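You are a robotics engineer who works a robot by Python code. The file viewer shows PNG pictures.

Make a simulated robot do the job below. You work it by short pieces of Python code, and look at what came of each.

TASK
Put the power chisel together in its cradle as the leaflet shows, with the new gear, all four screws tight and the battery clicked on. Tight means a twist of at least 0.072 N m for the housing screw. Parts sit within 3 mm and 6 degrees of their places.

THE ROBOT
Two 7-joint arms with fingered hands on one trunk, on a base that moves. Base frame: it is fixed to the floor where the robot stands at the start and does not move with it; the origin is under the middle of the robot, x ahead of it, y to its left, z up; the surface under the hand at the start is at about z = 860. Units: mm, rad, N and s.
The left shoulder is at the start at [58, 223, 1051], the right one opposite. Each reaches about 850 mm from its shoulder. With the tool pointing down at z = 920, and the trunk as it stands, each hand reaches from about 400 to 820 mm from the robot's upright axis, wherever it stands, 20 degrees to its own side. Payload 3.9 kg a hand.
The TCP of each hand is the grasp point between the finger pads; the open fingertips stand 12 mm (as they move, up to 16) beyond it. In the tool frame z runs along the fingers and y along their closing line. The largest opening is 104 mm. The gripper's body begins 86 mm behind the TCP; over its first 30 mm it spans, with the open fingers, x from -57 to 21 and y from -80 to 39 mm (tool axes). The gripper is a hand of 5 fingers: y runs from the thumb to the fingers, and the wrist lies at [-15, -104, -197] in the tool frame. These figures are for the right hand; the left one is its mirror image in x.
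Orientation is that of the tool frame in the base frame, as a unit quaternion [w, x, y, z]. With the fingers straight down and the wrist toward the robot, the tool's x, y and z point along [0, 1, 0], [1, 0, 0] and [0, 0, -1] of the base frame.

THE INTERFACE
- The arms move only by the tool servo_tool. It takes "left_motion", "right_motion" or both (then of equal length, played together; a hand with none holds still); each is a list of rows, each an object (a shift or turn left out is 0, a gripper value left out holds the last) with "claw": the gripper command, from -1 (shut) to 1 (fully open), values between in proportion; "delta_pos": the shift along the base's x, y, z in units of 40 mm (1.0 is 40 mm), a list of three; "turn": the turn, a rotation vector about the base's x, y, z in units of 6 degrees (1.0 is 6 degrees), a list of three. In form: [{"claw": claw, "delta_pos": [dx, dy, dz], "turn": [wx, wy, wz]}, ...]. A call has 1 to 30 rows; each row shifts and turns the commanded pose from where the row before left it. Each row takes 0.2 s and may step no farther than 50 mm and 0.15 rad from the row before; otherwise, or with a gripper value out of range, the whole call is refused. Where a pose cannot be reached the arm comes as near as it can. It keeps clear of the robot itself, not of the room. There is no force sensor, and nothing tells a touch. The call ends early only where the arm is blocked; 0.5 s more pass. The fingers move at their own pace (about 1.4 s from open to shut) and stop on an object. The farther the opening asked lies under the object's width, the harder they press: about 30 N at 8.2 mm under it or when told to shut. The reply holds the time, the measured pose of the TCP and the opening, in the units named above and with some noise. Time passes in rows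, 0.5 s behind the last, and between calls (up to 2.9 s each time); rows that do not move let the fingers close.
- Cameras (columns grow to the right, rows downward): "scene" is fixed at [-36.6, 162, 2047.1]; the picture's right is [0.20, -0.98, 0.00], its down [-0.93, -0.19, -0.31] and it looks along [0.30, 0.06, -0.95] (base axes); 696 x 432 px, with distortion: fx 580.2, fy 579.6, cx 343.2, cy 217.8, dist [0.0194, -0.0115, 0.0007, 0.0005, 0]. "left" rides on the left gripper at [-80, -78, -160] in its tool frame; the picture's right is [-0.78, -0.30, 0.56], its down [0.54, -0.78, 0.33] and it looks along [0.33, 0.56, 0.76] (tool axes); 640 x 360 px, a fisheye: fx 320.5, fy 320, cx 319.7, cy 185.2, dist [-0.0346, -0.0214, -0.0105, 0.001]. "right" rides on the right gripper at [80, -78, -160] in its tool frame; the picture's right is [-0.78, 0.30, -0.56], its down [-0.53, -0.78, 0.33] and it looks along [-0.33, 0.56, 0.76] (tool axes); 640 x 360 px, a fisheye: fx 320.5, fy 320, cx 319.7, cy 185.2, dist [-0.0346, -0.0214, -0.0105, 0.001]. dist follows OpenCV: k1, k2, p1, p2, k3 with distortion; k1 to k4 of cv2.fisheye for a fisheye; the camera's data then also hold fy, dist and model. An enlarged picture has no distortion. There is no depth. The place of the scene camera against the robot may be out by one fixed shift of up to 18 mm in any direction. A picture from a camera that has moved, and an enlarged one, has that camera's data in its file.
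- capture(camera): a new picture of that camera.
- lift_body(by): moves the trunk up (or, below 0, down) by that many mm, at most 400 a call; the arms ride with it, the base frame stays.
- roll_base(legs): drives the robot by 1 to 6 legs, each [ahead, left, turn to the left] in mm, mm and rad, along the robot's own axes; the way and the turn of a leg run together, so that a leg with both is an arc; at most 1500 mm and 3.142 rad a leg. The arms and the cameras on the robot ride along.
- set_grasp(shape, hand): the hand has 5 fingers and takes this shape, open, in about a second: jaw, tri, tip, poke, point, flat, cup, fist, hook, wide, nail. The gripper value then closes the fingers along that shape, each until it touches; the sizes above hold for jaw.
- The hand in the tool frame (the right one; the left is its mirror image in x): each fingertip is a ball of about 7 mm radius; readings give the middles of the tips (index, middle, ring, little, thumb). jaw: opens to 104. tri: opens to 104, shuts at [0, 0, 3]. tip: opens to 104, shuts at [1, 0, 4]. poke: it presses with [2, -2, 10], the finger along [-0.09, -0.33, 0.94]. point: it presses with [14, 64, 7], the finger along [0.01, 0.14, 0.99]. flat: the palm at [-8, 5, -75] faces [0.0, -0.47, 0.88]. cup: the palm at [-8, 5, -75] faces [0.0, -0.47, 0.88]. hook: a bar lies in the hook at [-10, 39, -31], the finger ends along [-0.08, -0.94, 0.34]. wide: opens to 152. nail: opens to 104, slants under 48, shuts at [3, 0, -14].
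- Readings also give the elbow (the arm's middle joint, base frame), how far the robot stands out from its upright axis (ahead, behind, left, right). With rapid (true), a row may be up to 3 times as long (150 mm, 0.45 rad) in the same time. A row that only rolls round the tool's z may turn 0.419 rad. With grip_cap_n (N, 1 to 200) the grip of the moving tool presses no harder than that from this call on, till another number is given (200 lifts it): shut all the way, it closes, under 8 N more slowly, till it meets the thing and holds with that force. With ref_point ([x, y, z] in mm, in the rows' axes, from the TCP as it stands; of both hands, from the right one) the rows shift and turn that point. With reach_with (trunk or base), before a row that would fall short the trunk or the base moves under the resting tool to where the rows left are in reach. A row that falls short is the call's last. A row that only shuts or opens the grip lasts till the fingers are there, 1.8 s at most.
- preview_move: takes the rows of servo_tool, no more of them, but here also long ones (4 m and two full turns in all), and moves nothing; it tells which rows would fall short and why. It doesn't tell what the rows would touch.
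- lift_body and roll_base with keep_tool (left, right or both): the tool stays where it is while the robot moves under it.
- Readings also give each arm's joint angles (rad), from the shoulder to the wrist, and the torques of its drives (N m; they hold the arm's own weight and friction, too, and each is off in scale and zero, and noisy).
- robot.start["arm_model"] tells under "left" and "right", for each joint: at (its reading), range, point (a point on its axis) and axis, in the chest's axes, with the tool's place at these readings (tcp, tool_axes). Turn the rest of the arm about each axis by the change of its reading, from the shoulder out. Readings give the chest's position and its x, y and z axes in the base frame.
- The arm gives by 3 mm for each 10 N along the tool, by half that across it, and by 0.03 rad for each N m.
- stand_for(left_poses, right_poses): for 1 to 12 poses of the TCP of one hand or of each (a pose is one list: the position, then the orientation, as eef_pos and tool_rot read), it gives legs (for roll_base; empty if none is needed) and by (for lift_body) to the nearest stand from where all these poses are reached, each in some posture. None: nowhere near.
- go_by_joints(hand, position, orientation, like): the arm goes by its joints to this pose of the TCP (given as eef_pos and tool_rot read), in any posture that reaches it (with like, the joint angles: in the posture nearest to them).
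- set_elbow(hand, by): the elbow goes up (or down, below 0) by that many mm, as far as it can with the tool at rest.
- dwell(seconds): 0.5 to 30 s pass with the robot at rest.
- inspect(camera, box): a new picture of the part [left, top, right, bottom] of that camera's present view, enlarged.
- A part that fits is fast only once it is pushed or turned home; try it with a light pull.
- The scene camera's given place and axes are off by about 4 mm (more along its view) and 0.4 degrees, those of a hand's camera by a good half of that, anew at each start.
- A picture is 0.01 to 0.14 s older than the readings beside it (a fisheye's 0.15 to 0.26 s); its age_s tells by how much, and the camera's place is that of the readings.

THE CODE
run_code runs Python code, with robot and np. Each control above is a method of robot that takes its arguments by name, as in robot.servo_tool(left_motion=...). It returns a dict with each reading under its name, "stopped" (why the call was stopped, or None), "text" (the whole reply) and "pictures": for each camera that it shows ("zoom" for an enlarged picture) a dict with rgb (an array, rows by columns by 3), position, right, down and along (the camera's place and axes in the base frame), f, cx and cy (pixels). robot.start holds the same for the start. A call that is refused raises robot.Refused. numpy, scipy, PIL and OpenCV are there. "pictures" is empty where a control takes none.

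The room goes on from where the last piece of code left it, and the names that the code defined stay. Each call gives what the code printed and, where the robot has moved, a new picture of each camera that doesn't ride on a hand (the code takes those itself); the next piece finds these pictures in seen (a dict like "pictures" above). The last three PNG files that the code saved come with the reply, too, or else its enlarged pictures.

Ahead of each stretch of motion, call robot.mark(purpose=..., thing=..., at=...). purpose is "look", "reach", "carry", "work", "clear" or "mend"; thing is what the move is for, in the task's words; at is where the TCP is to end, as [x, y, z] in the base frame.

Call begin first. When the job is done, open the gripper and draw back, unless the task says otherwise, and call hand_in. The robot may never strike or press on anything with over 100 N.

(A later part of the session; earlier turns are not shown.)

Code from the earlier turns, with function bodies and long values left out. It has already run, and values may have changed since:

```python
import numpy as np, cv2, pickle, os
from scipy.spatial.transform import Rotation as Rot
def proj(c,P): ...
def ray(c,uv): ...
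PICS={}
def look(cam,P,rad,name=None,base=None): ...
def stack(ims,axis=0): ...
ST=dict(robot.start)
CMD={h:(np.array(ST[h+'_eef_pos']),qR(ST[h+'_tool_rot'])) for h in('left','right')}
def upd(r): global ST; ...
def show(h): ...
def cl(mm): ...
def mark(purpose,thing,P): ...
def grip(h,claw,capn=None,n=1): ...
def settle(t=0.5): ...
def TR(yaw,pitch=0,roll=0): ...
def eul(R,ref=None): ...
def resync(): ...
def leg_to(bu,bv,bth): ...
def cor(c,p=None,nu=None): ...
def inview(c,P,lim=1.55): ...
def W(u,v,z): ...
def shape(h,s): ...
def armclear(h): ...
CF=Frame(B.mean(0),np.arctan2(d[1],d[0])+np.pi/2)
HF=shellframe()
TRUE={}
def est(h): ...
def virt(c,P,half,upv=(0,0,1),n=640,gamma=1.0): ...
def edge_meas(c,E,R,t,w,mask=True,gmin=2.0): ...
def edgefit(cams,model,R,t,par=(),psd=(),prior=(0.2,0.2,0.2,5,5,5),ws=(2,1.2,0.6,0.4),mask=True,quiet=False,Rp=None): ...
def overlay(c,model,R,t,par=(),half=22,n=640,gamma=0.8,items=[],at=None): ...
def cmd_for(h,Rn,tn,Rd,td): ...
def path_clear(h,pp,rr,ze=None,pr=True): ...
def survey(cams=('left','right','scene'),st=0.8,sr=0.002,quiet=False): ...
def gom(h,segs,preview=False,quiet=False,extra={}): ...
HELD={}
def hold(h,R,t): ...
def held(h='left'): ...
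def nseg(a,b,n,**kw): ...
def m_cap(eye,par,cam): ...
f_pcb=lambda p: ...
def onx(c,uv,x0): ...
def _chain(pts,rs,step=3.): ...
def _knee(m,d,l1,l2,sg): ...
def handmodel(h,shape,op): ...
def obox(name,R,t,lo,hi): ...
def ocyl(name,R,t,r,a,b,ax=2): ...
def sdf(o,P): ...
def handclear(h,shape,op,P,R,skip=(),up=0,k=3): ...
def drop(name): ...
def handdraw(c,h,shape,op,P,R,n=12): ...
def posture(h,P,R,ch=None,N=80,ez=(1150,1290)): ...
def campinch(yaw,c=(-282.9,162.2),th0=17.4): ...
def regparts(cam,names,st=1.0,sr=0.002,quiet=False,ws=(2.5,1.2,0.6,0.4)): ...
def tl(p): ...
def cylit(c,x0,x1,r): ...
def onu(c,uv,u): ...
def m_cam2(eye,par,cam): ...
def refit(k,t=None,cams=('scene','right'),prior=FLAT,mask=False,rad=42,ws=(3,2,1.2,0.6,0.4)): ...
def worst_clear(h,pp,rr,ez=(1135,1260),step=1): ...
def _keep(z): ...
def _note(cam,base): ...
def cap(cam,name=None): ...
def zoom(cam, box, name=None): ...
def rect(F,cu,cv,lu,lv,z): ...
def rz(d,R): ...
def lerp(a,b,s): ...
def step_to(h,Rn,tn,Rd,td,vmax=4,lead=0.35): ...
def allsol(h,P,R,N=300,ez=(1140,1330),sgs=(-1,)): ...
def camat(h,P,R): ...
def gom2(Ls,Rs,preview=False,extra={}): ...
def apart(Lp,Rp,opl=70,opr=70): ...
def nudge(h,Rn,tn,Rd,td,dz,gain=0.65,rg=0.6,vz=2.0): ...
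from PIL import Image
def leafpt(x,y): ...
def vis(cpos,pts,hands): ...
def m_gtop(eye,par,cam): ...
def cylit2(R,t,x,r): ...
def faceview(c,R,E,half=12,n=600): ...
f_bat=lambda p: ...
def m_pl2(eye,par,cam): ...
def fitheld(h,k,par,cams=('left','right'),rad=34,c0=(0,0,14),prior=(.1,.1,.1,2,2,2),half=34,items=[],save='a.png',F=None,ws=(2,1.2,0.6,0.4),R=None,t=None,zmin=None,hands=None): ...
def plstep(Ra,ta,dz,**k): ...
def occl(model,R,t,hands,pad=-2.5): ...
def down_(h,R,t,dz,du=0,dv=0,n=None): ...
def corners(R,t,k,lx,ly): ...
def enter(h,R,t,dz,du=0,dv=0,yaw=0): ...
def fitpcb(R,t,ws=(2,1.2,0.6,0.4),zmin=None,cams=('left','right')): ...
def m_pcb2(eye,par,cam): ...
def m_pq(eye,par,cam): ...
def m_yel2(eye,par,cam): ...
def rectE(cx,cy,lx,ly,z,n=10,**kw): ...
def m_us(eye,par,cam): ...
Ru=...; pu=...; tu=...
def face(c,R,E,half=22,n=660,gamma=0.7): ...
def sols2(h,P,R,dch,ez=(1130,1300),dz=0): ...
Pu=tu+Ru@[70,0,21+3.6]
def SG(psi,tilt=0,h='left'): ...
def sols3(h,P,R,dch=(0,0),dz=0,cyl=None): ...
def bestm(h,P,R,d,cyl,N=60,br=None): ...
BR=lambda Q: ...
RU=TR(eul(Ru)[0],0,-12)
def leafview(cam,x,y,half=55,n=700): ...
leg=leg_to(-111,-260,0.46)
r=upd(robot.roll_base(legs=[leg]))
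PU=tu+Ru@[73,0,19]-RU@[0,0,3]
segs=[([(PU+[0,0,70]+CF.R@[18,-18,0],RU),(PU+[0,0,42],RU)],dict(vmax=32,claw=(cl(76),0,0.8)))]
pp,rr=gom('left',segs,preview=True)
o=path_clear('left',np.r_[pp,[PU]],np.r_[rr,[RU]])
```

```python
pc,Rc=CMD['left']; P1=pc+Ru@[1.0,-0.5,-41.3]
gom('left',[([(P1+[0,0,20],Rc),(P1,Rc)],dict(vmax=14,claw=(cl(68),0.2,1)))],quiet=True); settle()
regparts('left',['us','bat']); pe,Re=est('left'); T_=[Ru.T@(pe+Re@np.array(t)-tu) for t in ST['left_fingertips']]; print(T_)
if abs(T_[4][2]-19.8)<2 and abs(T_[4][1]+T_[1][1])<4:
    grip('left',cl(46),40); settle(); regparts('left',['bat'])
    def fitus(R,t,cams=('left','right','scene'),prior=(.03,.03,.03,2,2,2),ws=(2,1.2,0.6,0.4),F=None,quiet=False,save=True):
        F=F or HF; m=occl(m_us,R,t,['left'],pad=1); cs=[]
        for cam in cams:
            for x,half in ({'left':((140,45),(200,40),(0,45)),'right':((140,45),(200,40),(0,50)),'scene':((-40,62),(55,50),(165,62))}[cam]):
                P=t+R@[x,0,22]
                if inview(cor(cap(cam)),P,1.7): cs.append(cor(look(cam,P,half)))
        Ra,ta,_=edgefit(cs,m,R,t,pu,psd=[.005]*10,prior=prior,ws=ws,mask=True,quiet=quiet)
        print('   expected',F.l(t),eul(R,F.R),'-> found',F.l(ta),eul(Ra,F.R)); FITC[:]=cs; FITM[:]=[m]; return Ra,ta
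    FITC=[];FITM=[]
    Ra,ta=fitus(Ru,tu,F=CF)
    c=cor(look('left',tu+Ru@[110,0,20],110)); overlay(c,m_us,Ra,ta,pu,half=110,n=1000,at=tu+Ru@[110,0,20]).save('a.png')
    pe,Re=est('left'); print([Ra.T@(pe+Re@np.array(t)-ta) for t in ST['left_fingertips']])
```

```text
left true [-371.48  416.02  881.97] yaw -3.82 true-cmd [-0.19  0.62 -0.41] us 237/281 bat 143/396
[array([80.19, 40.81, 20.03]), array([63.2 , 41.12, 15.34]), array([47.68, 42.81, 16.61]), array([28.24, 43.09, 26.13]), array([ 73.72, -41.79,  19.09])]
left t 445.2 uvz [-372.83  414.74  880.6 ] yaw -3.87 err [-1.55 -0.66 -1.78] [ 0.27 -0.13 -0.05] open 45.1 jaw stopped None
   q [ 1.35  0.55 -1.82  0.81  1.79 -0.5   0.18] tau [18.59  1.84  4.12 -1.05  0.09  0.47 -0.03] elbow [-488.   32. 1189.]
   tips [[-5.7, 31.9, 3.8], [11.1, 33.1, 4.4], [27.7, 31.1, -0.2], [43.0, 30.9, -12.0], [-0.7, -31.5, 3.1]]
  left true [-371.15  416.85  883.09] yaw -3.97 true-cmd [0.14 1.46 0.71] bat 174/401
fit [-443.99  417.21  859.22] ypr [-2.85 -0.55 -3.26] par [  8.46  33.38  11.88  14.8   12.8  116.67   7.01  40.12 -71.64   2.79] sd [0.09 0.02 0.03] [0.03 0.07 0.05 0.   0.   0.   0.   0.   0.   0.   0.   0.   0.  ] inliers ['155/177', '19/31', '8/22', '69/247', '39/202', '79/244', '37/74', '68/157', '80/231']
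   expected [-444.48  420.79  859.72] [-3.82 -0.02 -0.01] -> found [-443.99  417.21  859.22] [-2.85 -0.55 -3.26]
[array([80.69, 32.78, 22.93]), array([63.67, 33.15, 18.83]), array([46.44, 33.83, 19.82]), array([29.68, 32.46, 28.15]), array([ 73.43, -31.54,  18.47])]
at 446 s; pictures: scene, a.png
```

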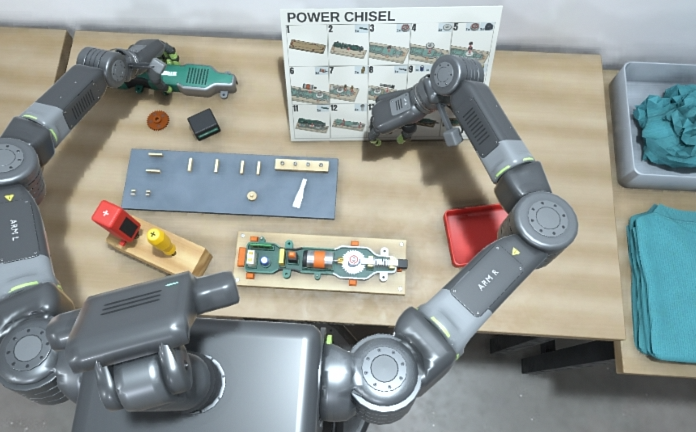

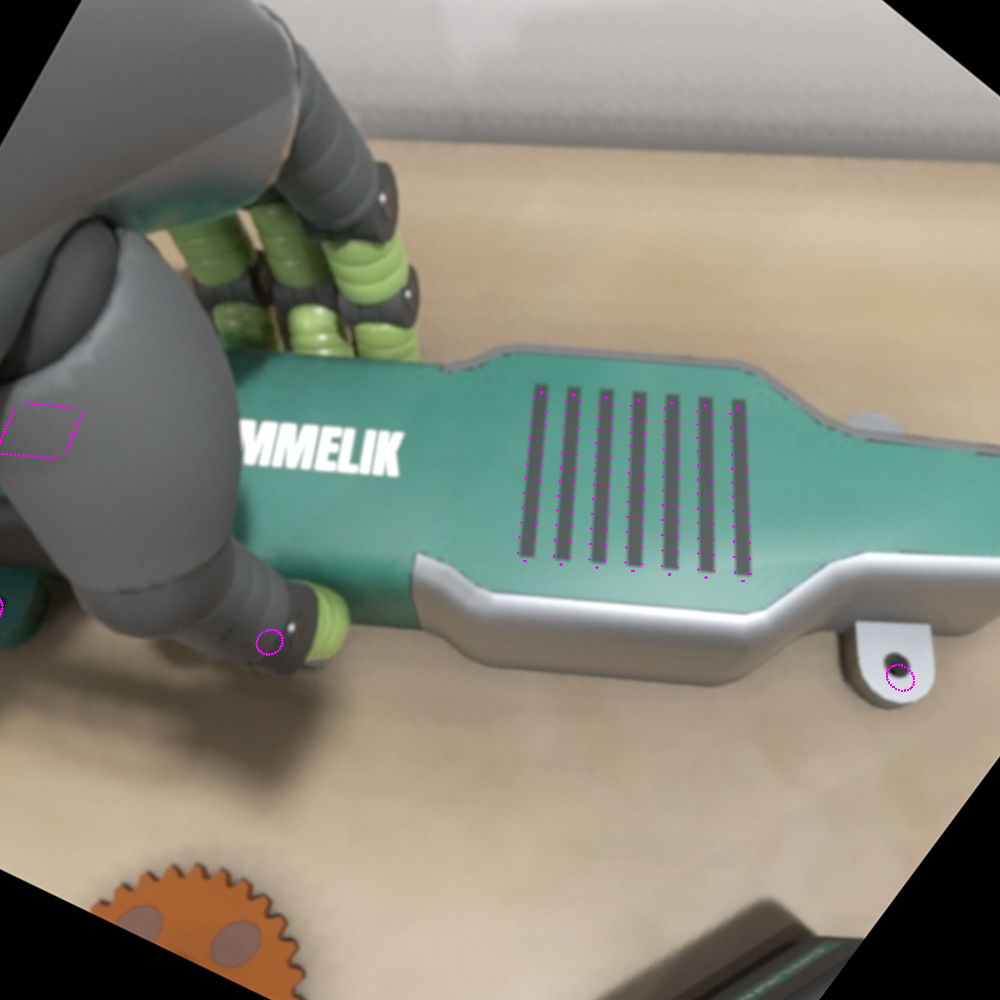

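```python
def uspics(R,t,cams):
    cs=[]
    for cam in cams:
        b=cor(cap(cam))
        for x,half in ({'left':((140,45),(200,42),(0,45)),'right':((165,70),(0,50)),'scene':((-40,62),(55,50),(165,62))}[cam]):
            P=t+R@[x,0,22]
            if inview(b,P,1.7): cs.append(cor(look(cam,P,half)))
    return cs
def score(cs,m,R,t,par):
    n=0
    for c in cs:
        E=m(R.T@(c['position']-t),par,c['cam'])
        for a in edge_meas(c,E,R,t,0.4):
            if abs((proj(c,E[a[0]]['P'][a[1]]@R.T+t)-a[2])@a[3])/a[4]<0.2: n+=a[5]
    return n
def fitus(R,t,cams=('left','right','scene'),starts=((0,0,0),),F=None,ws=(1.5,1.0,0.6,0.4),view=None):
    F=F or HF; cs=uspics(R,t,cams); m=occl(m_us,R,t,['left'],pad=1); best_=None; G=t+R@[70,0,20]
    for y,p,r in starts:
        R0=R@Rot.from_euler('ZYX',[y,p,r],degrees=True).as_matrix(); t0=G-R0@[70,0,20]
        Ra,ta,_=edgefit(cs,m,R0,t0,pu,psd=[.005]*10,prior=(.04,.03,.03,3,3,3),ws=ws,quiet=True); sc=score(cs,m,Ra,ta,pu)
        if len(starts)>1: print((y,p,r),'%.0f'%sc,F.l(ta),eul(Ra,F.R))
        if best_ is None or sc>best_[0]: best_=(sc,Ra,ta)
    sc,Ra,ta=best_; print('   expected',F.l(t),eul(R,F.R),'-> found',F.l(ta),eul(Ra,F.R),'score %.0f'%sc)
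    ims=[]
    for cam,x,half in (view or (('left',165,62),('right',190,55),('scene',-30,70))):
        P=ta+Ra@[x,0,15]; ims.append(overlay(cor(look(cam,P,half*1.1)),m,Ra,ta,pu,half=half,n=660,at=P))
    stack(ims,1).save('a.png'); return Ra,ta
Ra,ta=fitus(Ru,tu,F=CF,starts=[(y,0,r) for y in(0,0.7,1.4) for r in(-3,0)])
```

```text
(0, 0, -3) 494 [-443.93  417.2   859.25] [-2.93 -0.71 -3.03]
(0, 0, 0) 575 [-444.09  419.09  858.88] [-3.08 -0.73  0.16]
(0.7, 0, -3) 485 [-443.92  417.2   859.28] [-2.93 -0.72 -3.01]
(0.7, 0, 0) 572 [-444.09  419.08  858.88] [-3.08 -0.73  0.15]
(1.4, 0, -3) 492 [-443.91  417.12  859.25] [-2.9  -0.74 -3.18]
(1.4, 0, 0) 682 [-445.23  419.35  858.69] [-2.69 -0.01  0.22]
   expected [-444.48  420.79  859.72] [-3.82 -0.02 -0.01] -> found [-445.23  419.35  858.69] [-2.69 -0.01  0.22] score 682
at 446 s; pictures: a.png
```

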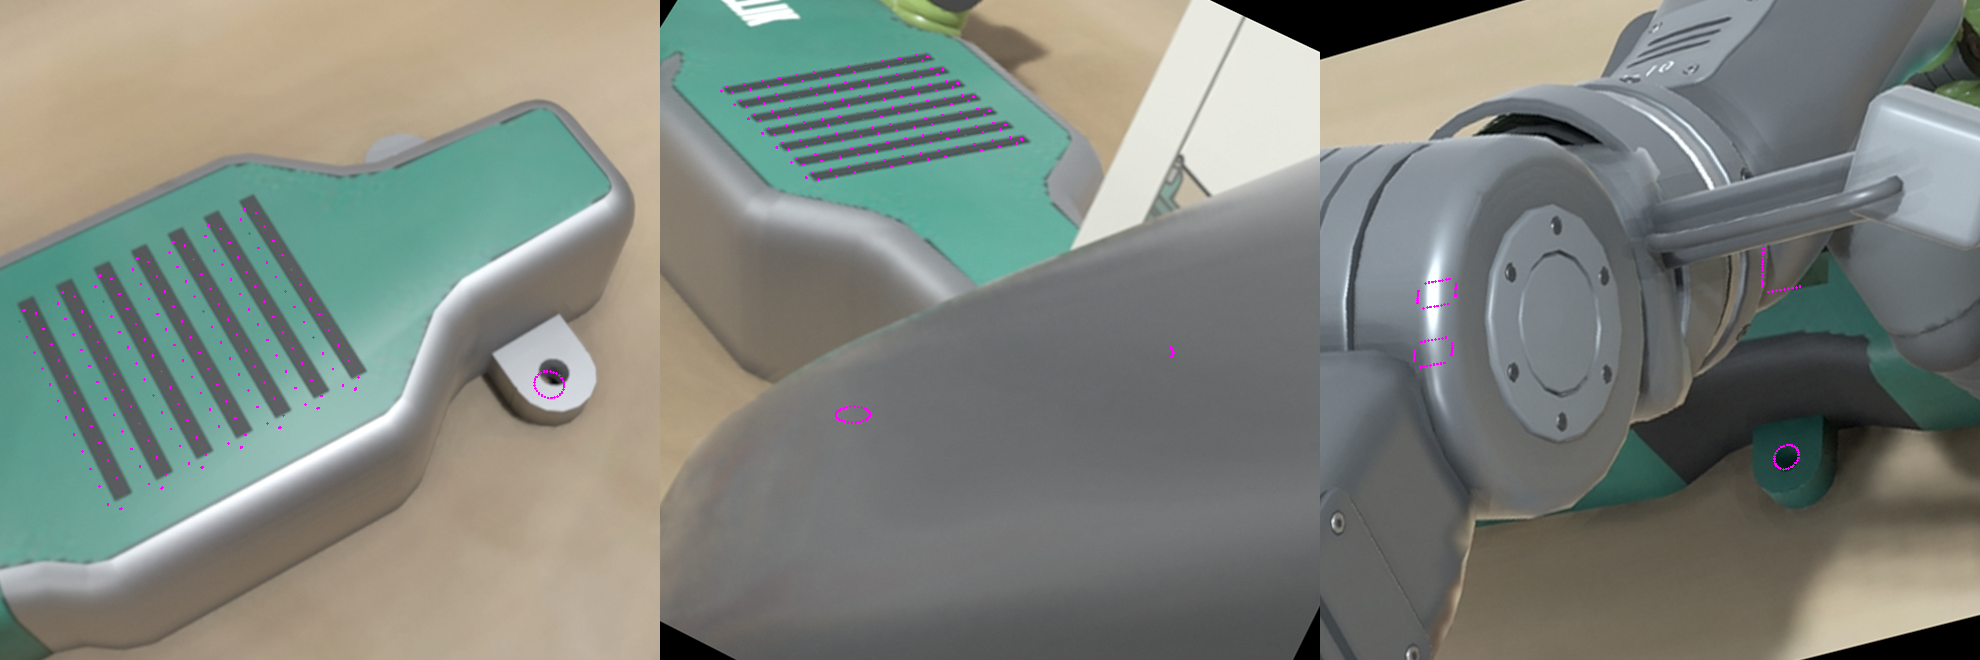

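```python
TRUE['left']=(CF.R@np.array([-0.19,0.62,-0.41]),TRUE['left'][1])
Ra=rz(1.1,Ru); ta=tu+Ru@[73,0,0]-Ra@[73,0,0]
hold('left',Ra,ta); drop('us'); pc,Rc=CMD['left']
def uscorners(p,R):
    Rs_=R@HELD['left'][0]; ts_=p+R@HELD['left'][1]; return CF.l(ts_+np.array([[-87,-30,0],[-87,45,0],[224,-17,0],[224,17,0]])@Rs_.T)
PM=W(-305,300,985); RM=TR(-1.1,0,-12)
segs=[([(pc+[0,0,14],Rc)],dict(n=2,ease=False)),([(pc+[0,0,62],Rc),(PM,RM)],dict(vmax=26))]
pp,rr=gom('left',segs,preview=True); o=path_clear('left',pp,rr); print([uscorners(p,R)[2].round(0).tolist() for p,R in zip(pp,rr)])
mark('carry','upper shell',HF.w([73,0,914]))
gom('left',segs); settle()
Image.fromarray(cap('left')['rgb']).save('b.png'); survey(('right','scene'))
Rh,th=held('left')
Ra,ta=fitus(Rh,th,F=CF,cams=('right','scene'),starts=[(y,p,0) for y in(-0.5,0.5) for p in(-1.5,0,1.5)],ws=(3,2,1.2,0.6,0.4))
```

```text
11 rows: every row is in reach
clr [ 71.  76.  81.  90. 107. 128. 147. 154. 147. 136. 126. 121.] 
margin [0.75 0.75 0.74 0.73 0.71 0.67 0.6  0.54 0.5  0.48 0.48 0.49] 
elbow z [1185. 1190. 1195. 1203. 1219. 1238. 1257. 1271. 1281. 1287. 1289. 1289.] 
q end [ 1.75  0.81 -2.08  1.69  1.1  -0.65  1.23]
[[-221.0, 391.0, 860.0], [-221.0, 391.0, 867.0], [-221.0, 391.0, 874.0], [-221.0, 391.0, 887.0], [-221.0, 391.0, 912.0], [-218.0, 387.0, 936.0], [-206.0, 369.0, 948.0], [-194.0, 349.0, 955.0], [-181.0, 328.0, 959.0], [-168.0, 307.0, 962.0], [-159.0, 291.0, 962.0], [-154.0, 283.0, 962.0]]
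left t 448.3 uvz [-305.34  298.22  986.1 ] yaw -0.83 err [-0.34 -1.78  1.1 ] [-0.28 -0.01  0.27] open 48.2 jaw stopped None
   q [ 1.76  0.82 -2.06  1.7   1.11 -0.68  1.23] tau [15.52 -1.36  6.43 -1.33 -0.39  0.54 -0.08] elbow [-561.  -12. 1286.]
   tips [[-6.5, 30.9, 3.6], [11.0, 30.7, 4.2], [27.7, 31.1, -0.2], [43.8, 31.7, -12.0], [0.4, -33.3, 2.8]]
  right true [128.13 236.85 974.46] yaw 99.92 true-cmd [-0.91  0.31 -0.48] boltBR 0.09 cHn 0.01 cHf 0.04 cFn 0.04 cFf 0.03
  shell [-66.14  -0.35] -0.042 deg cHn 0.03 cHf 0.01 cFn 0.02 cFf 0.01
(-0.5, -1.5, 0) 811 [-378.39  298.85  962.21] [-0.19 -0.63 -0.22]
(-0.5, 0, 0) 625 [-378.94  299.    961.92] [ 0.01 -0.26 -0.4 ]
(-0.5, 1.5, 0) 477 [-380.16  299.31  961.94] [ 0.46  0.7  -0.12]
(0.5, -1.5, 0) 397 [-378.56  298.6   962.08] [ 1.14 -0.61 -0.67]
(0.5, 0, 0) 630 [-378.94  298.98  961.93] [ 0.02 -0.26 -0.41]
(0.5, 1.5, 0) 475 [-380.16  299.31  961.94] [ 0.46  0.71 -0.13]
   expected [-378.34  300.52  962.33] [-0.   -0.03 -0.02] -> found [-378.39  298.85  962.21] [-0.19 -0.63 -0.22] score 811
at 449 s; pictures: scene, b.png, a.png
```

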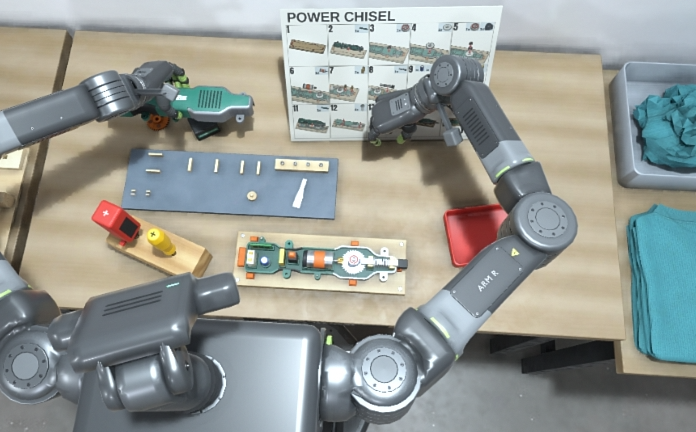

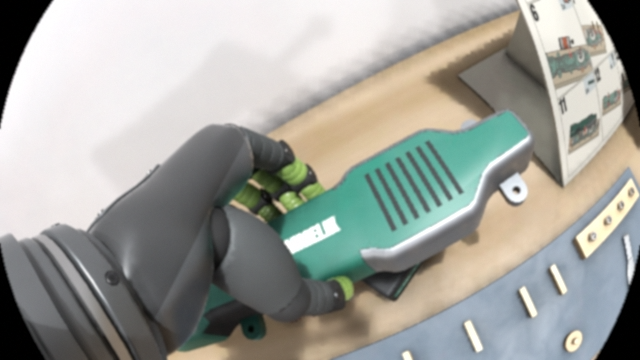

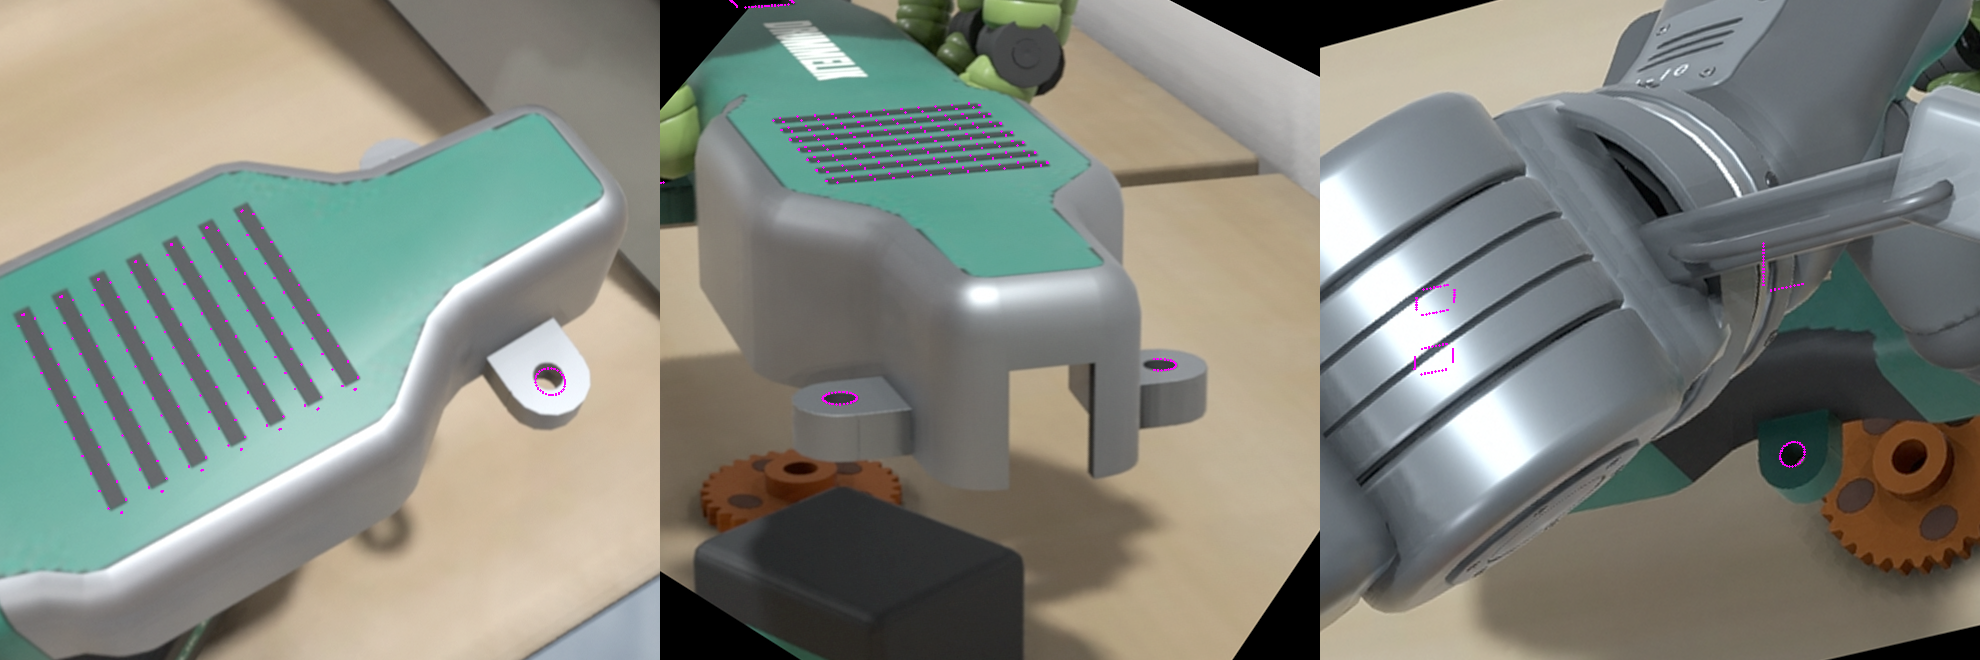

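```python
P=ta+Ra@[215,0,12]; c=cor(look('right',P,40,'R63nose'))
face(c,Ra,ta+Ra@[223.0,0,10],half=22).save('b.png')
v=virt(c,ta+Ra@[190,0,15],55,n=660)
def onplane(c,px_,R,t,ax,val):
    d=R.T@ray(c,np.array(px_,float)); o=R.T@(c['position']-t); return o+d*(val-o[ax])/d[ax]
print([onplane(v,p_,Ra,ta,2,0).round(2) for p_ in((348,489),(435,478),(429,474))])
hold('left',Ra,ta)
leg=leg_to(-21,-385,0.4); print(leg)
r=upd(robot.roll_base(legs=[leg])); print(r['stopped'],CF.l(np.r_[ST['robot x, y, heading'][:2],0]),np.degrees(ST['robot x, y, heading'][2]-CF.ang))
resync(); TRUE.clear(); show('left'); show('right'); settle(); survey(('right','scene'))
Rh,th=held('left'); print(CF.l(th),eul(Rh))
td=HF.w([0,-0.3,892+42]); P1,R1=cmd_for('left',Rh,th,HF.R,td)
segs=[([(W(-90,150,995),R1),(W(-10,45,985),R1),(P1+[0,0,12],R1),(P1,R1)],dict(vmax=30))]
pp,rr=gom('left',segs,preview=True); o=path_clear('left',pp,rr); worst_clear('left',pp,rr,ez=(1170,1280)); print([uscorners(p,R)[0].round(0).tolist() for p,R in zip(pp,rr)])
apart((pp,rr),([CMD['right'][0]]*len(pp),[CMD['right'][1]]*len(pp)),50,32);
```

```text
[array([222.29,  -6.69,   0.  ]), array([221.96,   7.86,   0.  ]), array([220.11,   7.48,   0.  ])]
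[-128.73937794227345, -87.26527580787067, 0.0009478821616736577]
None [ -25.86 -385.4     0.  ] 0.23109879363419808
left t 450.9 uvz [-217.46  171.    986.1 ] yaw -1.12 err [-1.3  -2.72 -0.29] [-0.15 -0.04 -0.01] open 48.2 jaw stopped None
   q [ 1.76  0.82 -2.06  1.7   1.1  -0.68  1.23] tau [15.53 -1.22  6.28 -1.14 -0.39  0.56 -0.09] elbow [-470. -139. 1287.]
   tips [[-6.5, 30.9, 3.6], [11.0, 30.7, 4.2], [26.3, 31.1, 0.2], [42.4, 30.6, -12.4], [0.4, -33.3, 2.8]]
right t 450.9 uvz [214.48 110.18 975.8 ] yaw 99.81 err [-1.48  0.98  0.56] [-0.01  0.03 -0.13] open 31.9 tip stopped None
   q [ 1.36  0.83 -1.46  1.28  2.08 -1.33 -1.4 ] tau [14.46  2.62  6.84  0.61  0.75 -0.02  0.1 ] elbow [ 426. -139. 1204.]
   tips [[-0.3, 22.8, 3.9], [-8.4, -3.7, -47.5], [-25.9, -7.0, -55.2], [-35.0, -9.0, -62.9], [0.4, -23.5, 3.2]]
  right true [215.39 108.77 974.78] yaw 99.91 true-cmd [-0.57 -0.43 -0.46] boltBR 0.03 boltFR 0.03 cHn 0.02 cHf 0.03 cFn 0.01 cFf 0.02
  shell [-66.14  -0.35] -0.041 deg cHn 0.03 cHf 0.02 cFn 0.01 cFf 0.01
[-289.46  171.78  964.36] [-0.06 -0.35 -0.22]
13 rows: every row is in reach
clr [ 73.  79.  91. 104. 115. 125. 133. 138. 142. 142. 138. 132. 123. 117.] 
margin [0.5  0.51 0.53 0.54 0.56 0.58 0.59 0.6  0.6  0.53 0.47 0.42 0.4  0.41] 
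elbow z [1285. 1286. 1287. 1288. 1288. 1288. 1287. 1286. 1285. 1283. 1279. 1273. 1263. 1256.] 
q end [ 1.62  0.32 -1.98  2.11  0.68 -1.27  2.1 ]
worst clr [47. 47. 54. 54. 61. 70. 63. 59. 88. 73. 55. 61. 48. 63.]
[[-376.0, 142.0, 964.0], [-363.0, 140.0, 966.0], [-335.0, 135.0, 969.0], [-307.0, 130.0, 971.0], [-279.0, 125.0, 973.0], [-252.0, 118.0, 973.0], [-227.0, 105.0, 973.0], [-209.0, 83.0, 971.0], [-194.0, 59.0, 969.0], [-181.0, 34.0, 966.0], [-168.0, 9.0, 963.0], [-158.0, -17.0, 957.0], [-153.0, -31.0, 944.0], [-153.0, -31.0, 934.0]]
hands apart [339. 326. 300. 275. 251. 227. 208. 198. 188. 173. 163. 158. 157. 158.]
at 451 s; pictures: scene, b.png
```

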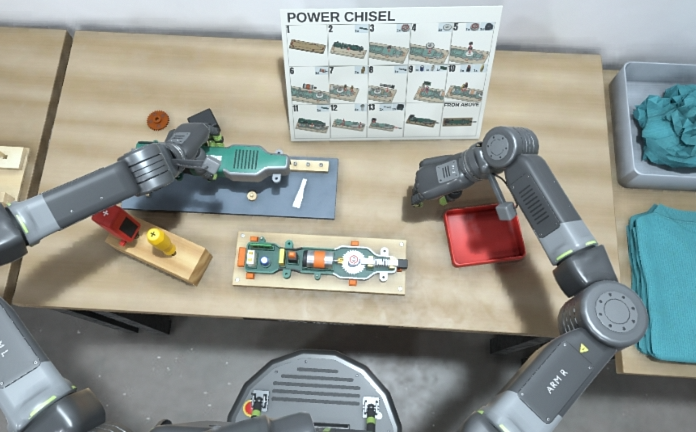

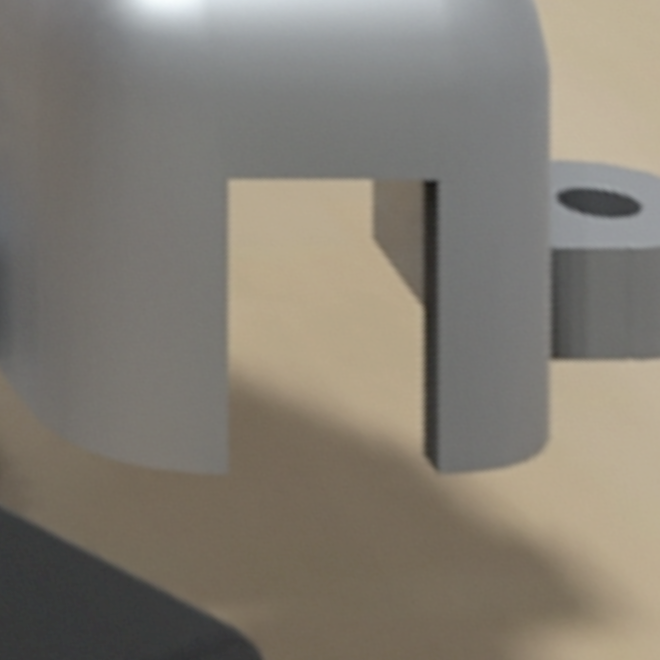

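```python
_mus=m_us
def m_us(eye,par,cam):
    E=_mus(eye,par,cam)
    if eye[0]>300: E=E+[nseg([222.6,y,1.5],[222.6,y,18.5],20,wt=0.7) for y in(-7,7)]
    return E
td=HF.w([0,-0.3,927]); P1,R1=cmd_for('left',Rh,th,HF.R,td)
segs=[([(W(-90,150,995),R1),(W(-10,45,985),R1),(P1+[0,0,19],R1),(P1,R1)],dict(vmax=30))]
mark('carry','upper shell',P1-[0,0,35])
gom('left',segs); settle(); survey()
Rh,th=held('left')
Ra,ta=fitus(Rh,th,starts=[(y,p,0) for y in(-0.5,0,0.5) for p in(-0.6,0.6)],ws=(3,2,1.2,0.6,0.4))
def userr(R,t):
    for nm,x in(('rear dowel',[-57,38.05,0]),('window',[12,0,30]),('mid dowel',[63.1,-33.2,0]),('nose',[222.6,0,0])): print('    %-10s'%nm,HF.l(t+R@np.array(x,float))-np.array(x)-[0,0,892])
userr(Ra,ta)
```

```text
left t 455.1 uvz [  4.72   0.25 946.8 ] yaw -1.11 err [-2.58 -0.98 -1.78] [-0.26  0.   -0.01] open 48.3 jaw stopped None
   q [ 1.59  0.32 -1.99  2.11  0.65 -1.27  2.11] tau [14.08  0.89  5.49  0.48 -0.94 -0.38 -0.04] elbow [-333.  -55. 1248.]
   tips [[-6.5, 30.9, 3.6], [11.0, 30.7, 4.2], [26.3, 31.1, 0.2], [42.0, 29.4, -11.7], [0.3, -34.4, 2.6]]
  left true [  4.32   0.43 946.99] yaw -1.21 true-cmd [-2.98 -0.8  -1.59] boltFR 0.00
  right true [216.23 108.78 974.51] yaw 99.88 true-cmd [ 0.27 -0.42 -0.73] boltBR 0.02 boltFR 0.00 cFn 0.02 cFf 0.02
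  shell [-66.14  -0.35] -0.041 deg 
(-0.5, -0.6, 0) 821 [ -2.72  -1.48 923.52] [ 0.78 -0.53  0.57]
(-0.5, 0.6, 0) 469 [ -3.64  -0.77 928.11] [0.47 1.13 0.45]
(0, -0.6, 0) 820 [ -2.72  -1.48 923.53] [ 0.78 -0.52  0.57]
(0, 0.6, 0) 820 [ -2.72  -1.48 923.52] [ 0.77 -0.52  0.57]
(0.5, -0.6, 0) 825 [ -2.72  -1.48 923.53] [ 0.77 -0.52  0.57]
(0.5, 0.6, 0) 819 [ -2.72  -1.48 923.52] [ 0.78 -0.52  0.57]
   expected [ -3.    -1.05 925.49] [-0.11  0.06 -0.22] -> found [ -2.72  -1.48 923.53] [ 0.77 -0.52  0.57] score 825
    rear dowel [-3.23 -2.25 31.39]
    window     [-2.99 -1.62 31.63]
    mid dowel  [-2.27 -0.62 31.77]
    nose       [-2.75  1.53 33.56]
at 456 s; pictures: scene, a.png
```

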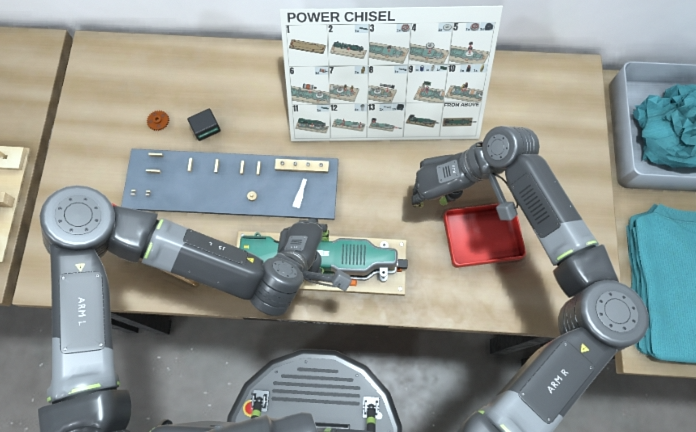

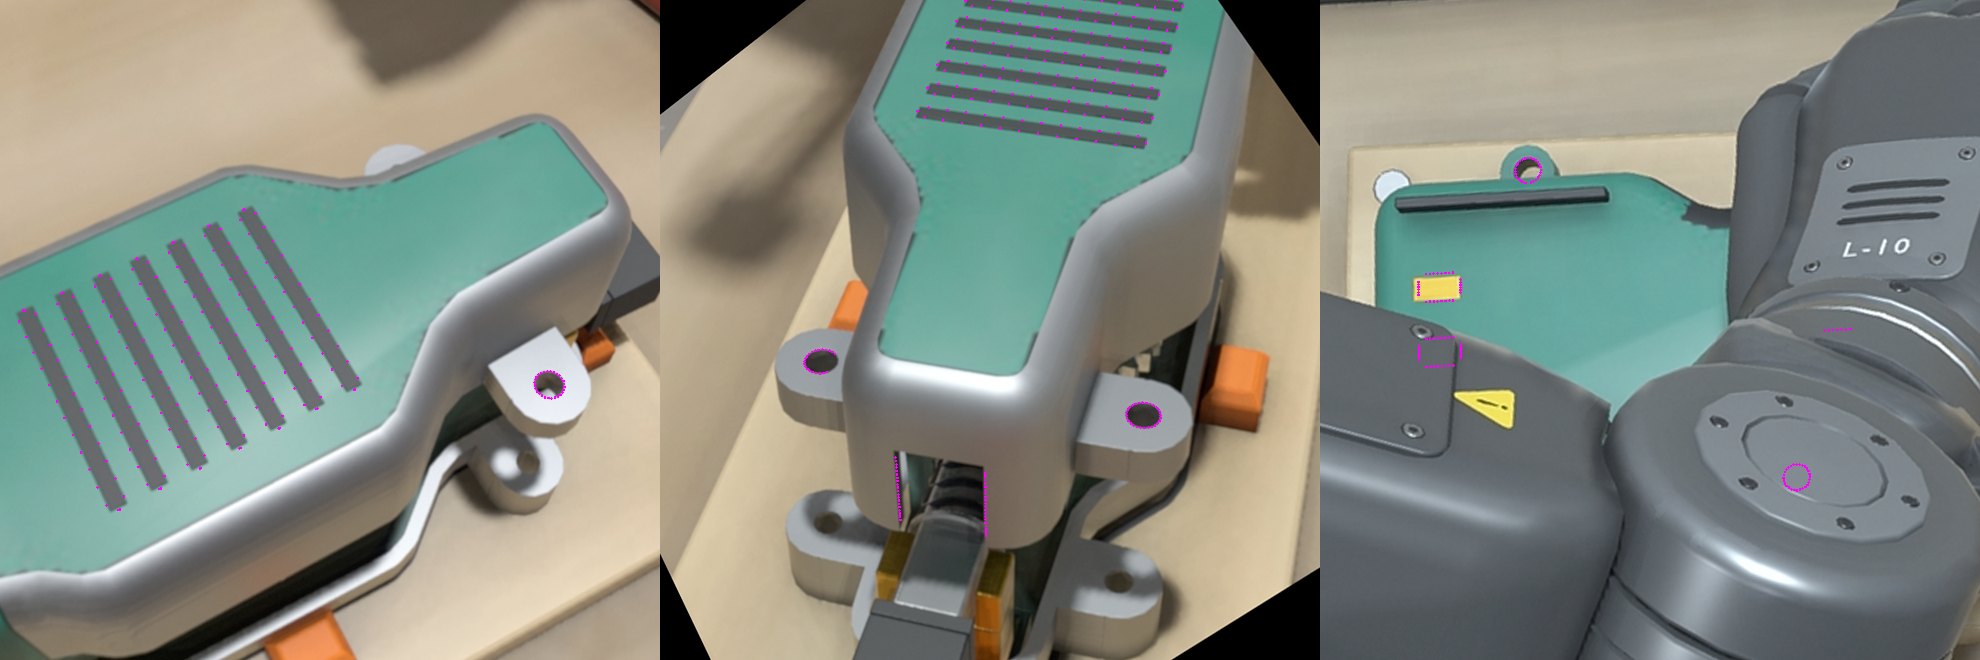

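```python
def usstep(R,t,dz,pitch=0.3,gain=0.85,rg=0.9,tgt=(0.15,-0.35),vz=3.0):
    """lines the shell up (nose on the plunger, rear on its dowel), then lowers its nose by dz"""
    Nn=np.array([222.6,0,0]); Rd=HF.R@Rot.from_euler('ZYX',[np.degrees(tgt[1]/280),pitch,0],degrees=True).as_matrix()
    rv=Rot.from_matrix(Rd@R.T).as_rotvec(); Rg_=Rot.from_rotvec(rg*rv).as_matrix()@R; G=np.array([73.,0,0])
    Gn=t+R@G; Gd=HF.w([222.6+tgt[0],tgt[1],0])-Rd@(Nn-G); e=Gd-Gn; e[2]=0; G1=Gn+gain*e; G1[2]=(t+R@Nn)[2]-(Rg_@(Nn-G))[2]
    hold('left',R,t); P1,R1=cmd_for('left',R,Gn,Rg_,G1); segs=[([(P1,R1)],dict(n=2 if np.linalg.norm(e)>1.5 else 1))]
    if dz>0: segs.append(([(P1-[0,0,dz],R1)],dict(n=max(1,int(round(dz/vz))),ease=False)))
    gom('left',segs,quiet=True); return usmeas()
def usmeas(starts=((0,0,0),(0.3,0,0),(-0.3,0,0))):
    settle(); survey(); Ra,ta=fitus(*held('left'),starts=starts,ws=(2,1.2,0.6,0.4),view=(('left',195,40),('right',215,32),('scene',-45,55))); userr(Ra,ta); print('   ',ST['left_fingertips']); return Ra,ta
Ra,ta=usstep(Ra,ta,10.5)
```

```text
left true [  8.18   0.03 938.21] yaw -1.97 true-cmd [-1.88 -1.68 -1.8 ] boltFR 0.01 cFn 0.01
  right true [216.36 108.82 974.62] yaw 99.89 true-cmd [ 0.4  -0.38 -0.62] boltBR 0.03 boltFR 0.02 cFn 0.02 cFf 0.02
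  shell [-66.14  -0.34] -0.040 deg 
(0, 0, 0) 788 [  0.59  -0.74 916.13] [-0.21  0.38  0.18]
(0.3, 0, 0) 795 [  0.59  -0.74 916.13] [-0.21  0.38  0.18]
(-0.3, 0, 0) 791 [  0.59  -0.74 916.13] [-0.21  0.38  0.18]
   expected [  0.82  -1.11 915.71] [0.01 0.22 0.02] -> found [  0.59  -0.74 916.13] [-0.21  0.38  0.18] score 795
    rear dowel [ 0.73 -0.53 24.62]
    window     [ 0.79 -0.88 24.05]
    mid dowel  [ 0.47 -0.97 23.61]
    nose       [ 0.59 -1.55 22.66]
    [[-6.5, 30.9, 3.6], [11.0, 30.7, 4.2], [26.3, 31.1, 0.2], [42.8, 30.2, -13.6], [0.0, -33.3, 2.9]]
at 458 s; pictures: scene, a.png
```

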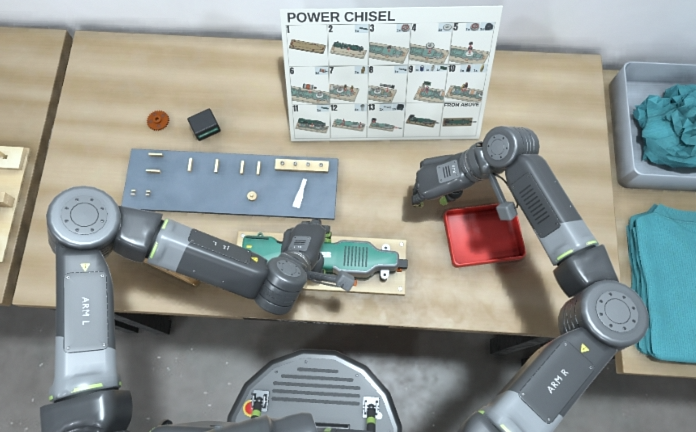

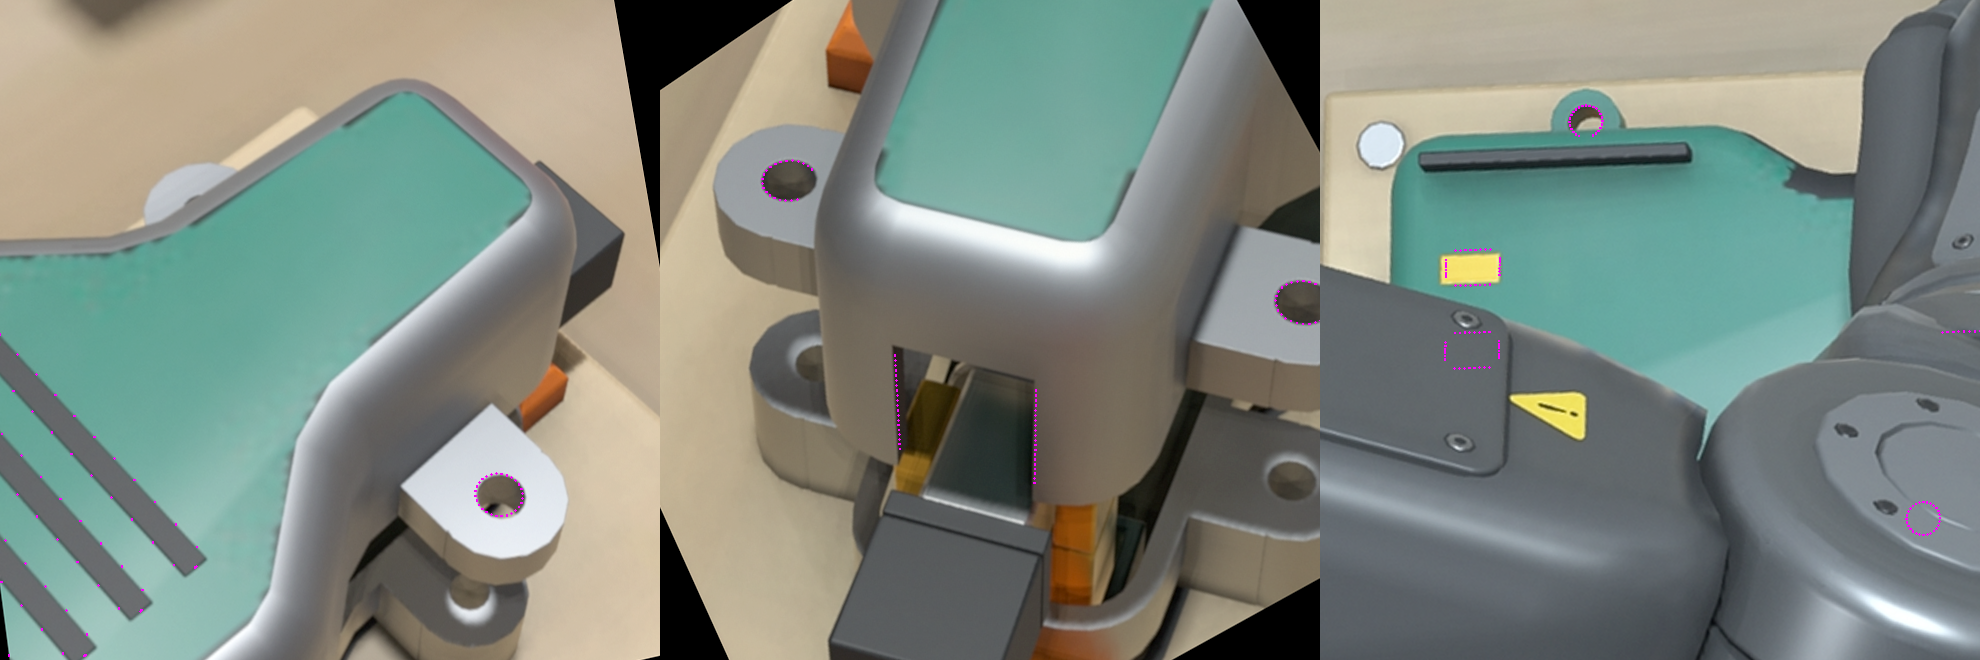

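```python
import inspect as _i
mark('carry','upper shell',CF.w([8,0,915]))
Ra,ta=usstep(Ra,ta,1.5,pitch=0.3,gain=0.7,rg=0.7,tgt=(0.15,-0.4))
```

```text
left true [  8.23   0.57 936.44] yaw -1.93 true-cmd [-1.49 -1.76 -1.92] boltFR 0.02 cFn 0.03
  right true [216.36 108.79 974.55] yaw 99.89 true-cmd [ 0.4  -0.41 -0.68] boltBR 0.02 boltFR 0.01 cFf 0.02
  shell [-66.14  -0.34] -0.040 deg 
(0, 0, 0) 810 [  0.81  -0.24 914.55] [-0.14  0.45 -0.  ]
(0.3, 0, 0) 811 [  0.81  -0.24 914.55] [-0.14  0.45 -0.  ]
(-0.3, 0, 0) 809 [  0.81  -0.25 914.55] [-0.14  0.45 -0.01]
   expected [  0.63  -0.29 914.43] [-0.17  0.42  0.06] -> found [  0.81  -0.24 914.55] [-0.14  0.45 -0.  ] score 811
    rear dowel [ 0.91 -0.1  23.  ]
    window     [ 1.05 -0.27 22.46]
    mid dowel  [ 0.73 -0.39 22.05]
    nose       [ 0.81 -0.78 20.79]
    [[-6.5, 30.9, 3.6], [11.0, 30.3, 4.1], [26.3, 31.1, 0.2], [42.8, 30.2, -13.6], [0.2, -33.6, 2.9]]
at 459 s; pictures: scene, a.png
```

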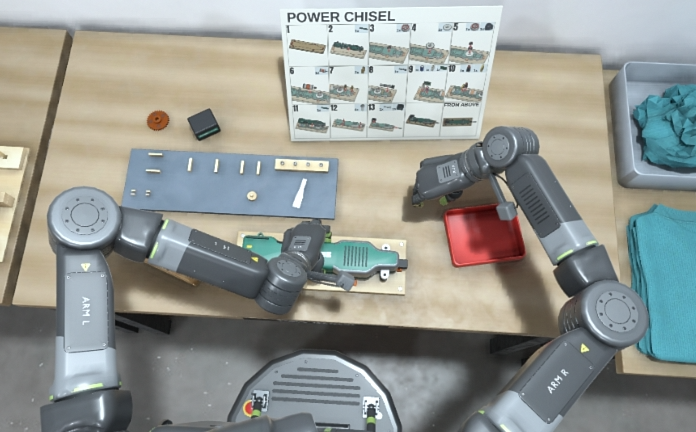

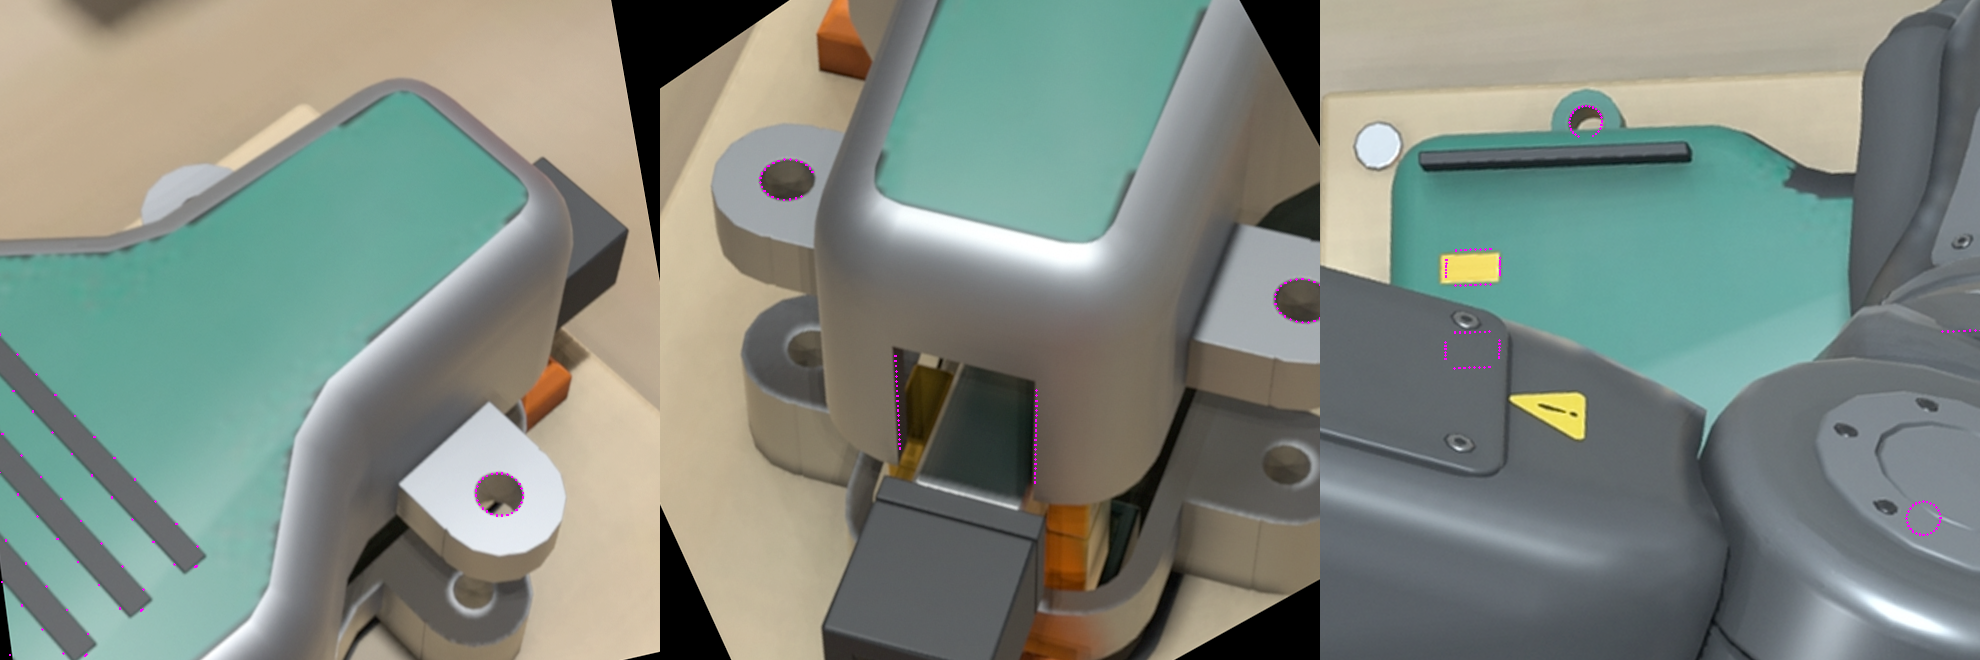

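```python
Ra,ta=usstep(Ra,ta,6.0,pitch=0.3,gain=0.7,rg=0.7,tgt=(0.1,-0.4))
```

```text
left true [  7.82   0.83 930.36] yaw -1.91 true-cmd [-1.36 -1.66 -1.72] boltFR 0.00
  right true [216.37 108.8  974.5 ] yaw 99.89 true-cmd [ 0.41 -0.4  -0.74] boltBR 0.02 boltFR 0.01 cFf 0.02
  shell [-66.14  -0.34] -0.040 deg 
(0, 0, 0) 814 [  0.34   0.02 908.69] [-0.16  0.17 -0.11]
(0.3, 0, 0) 812 [  0.34   0.02 908.69] [-0.15  0.17 -0.11]
(-0.3, 0, 0) 816 [  0.34   0.02 908.69] [-0.16  0.17 -0.1 ]
   expected [  0.43   0.03 908.38] [-0.12  0.38  0.08] -> found [  0.34   0.02 908.69] [-0.16  0.17 -0.1 ] score 816
    rear dowel [ 0.45  0.18 16.79]
    window     [ 0.43  0.05 16.65]
    mid dowel  [ 0.25 -0.15 16.56]
    nose       [ 0.34 -0.58 16.03]
    [[-6.5, 30.9, 3.6], [11.0, 30.3, 4.1], [28.2, 31.4, 0.6], [42.8, 30.2, -13.6], [0.0, -33.3, 2.8]]
at 461 s; pictures: scene, a.png
```

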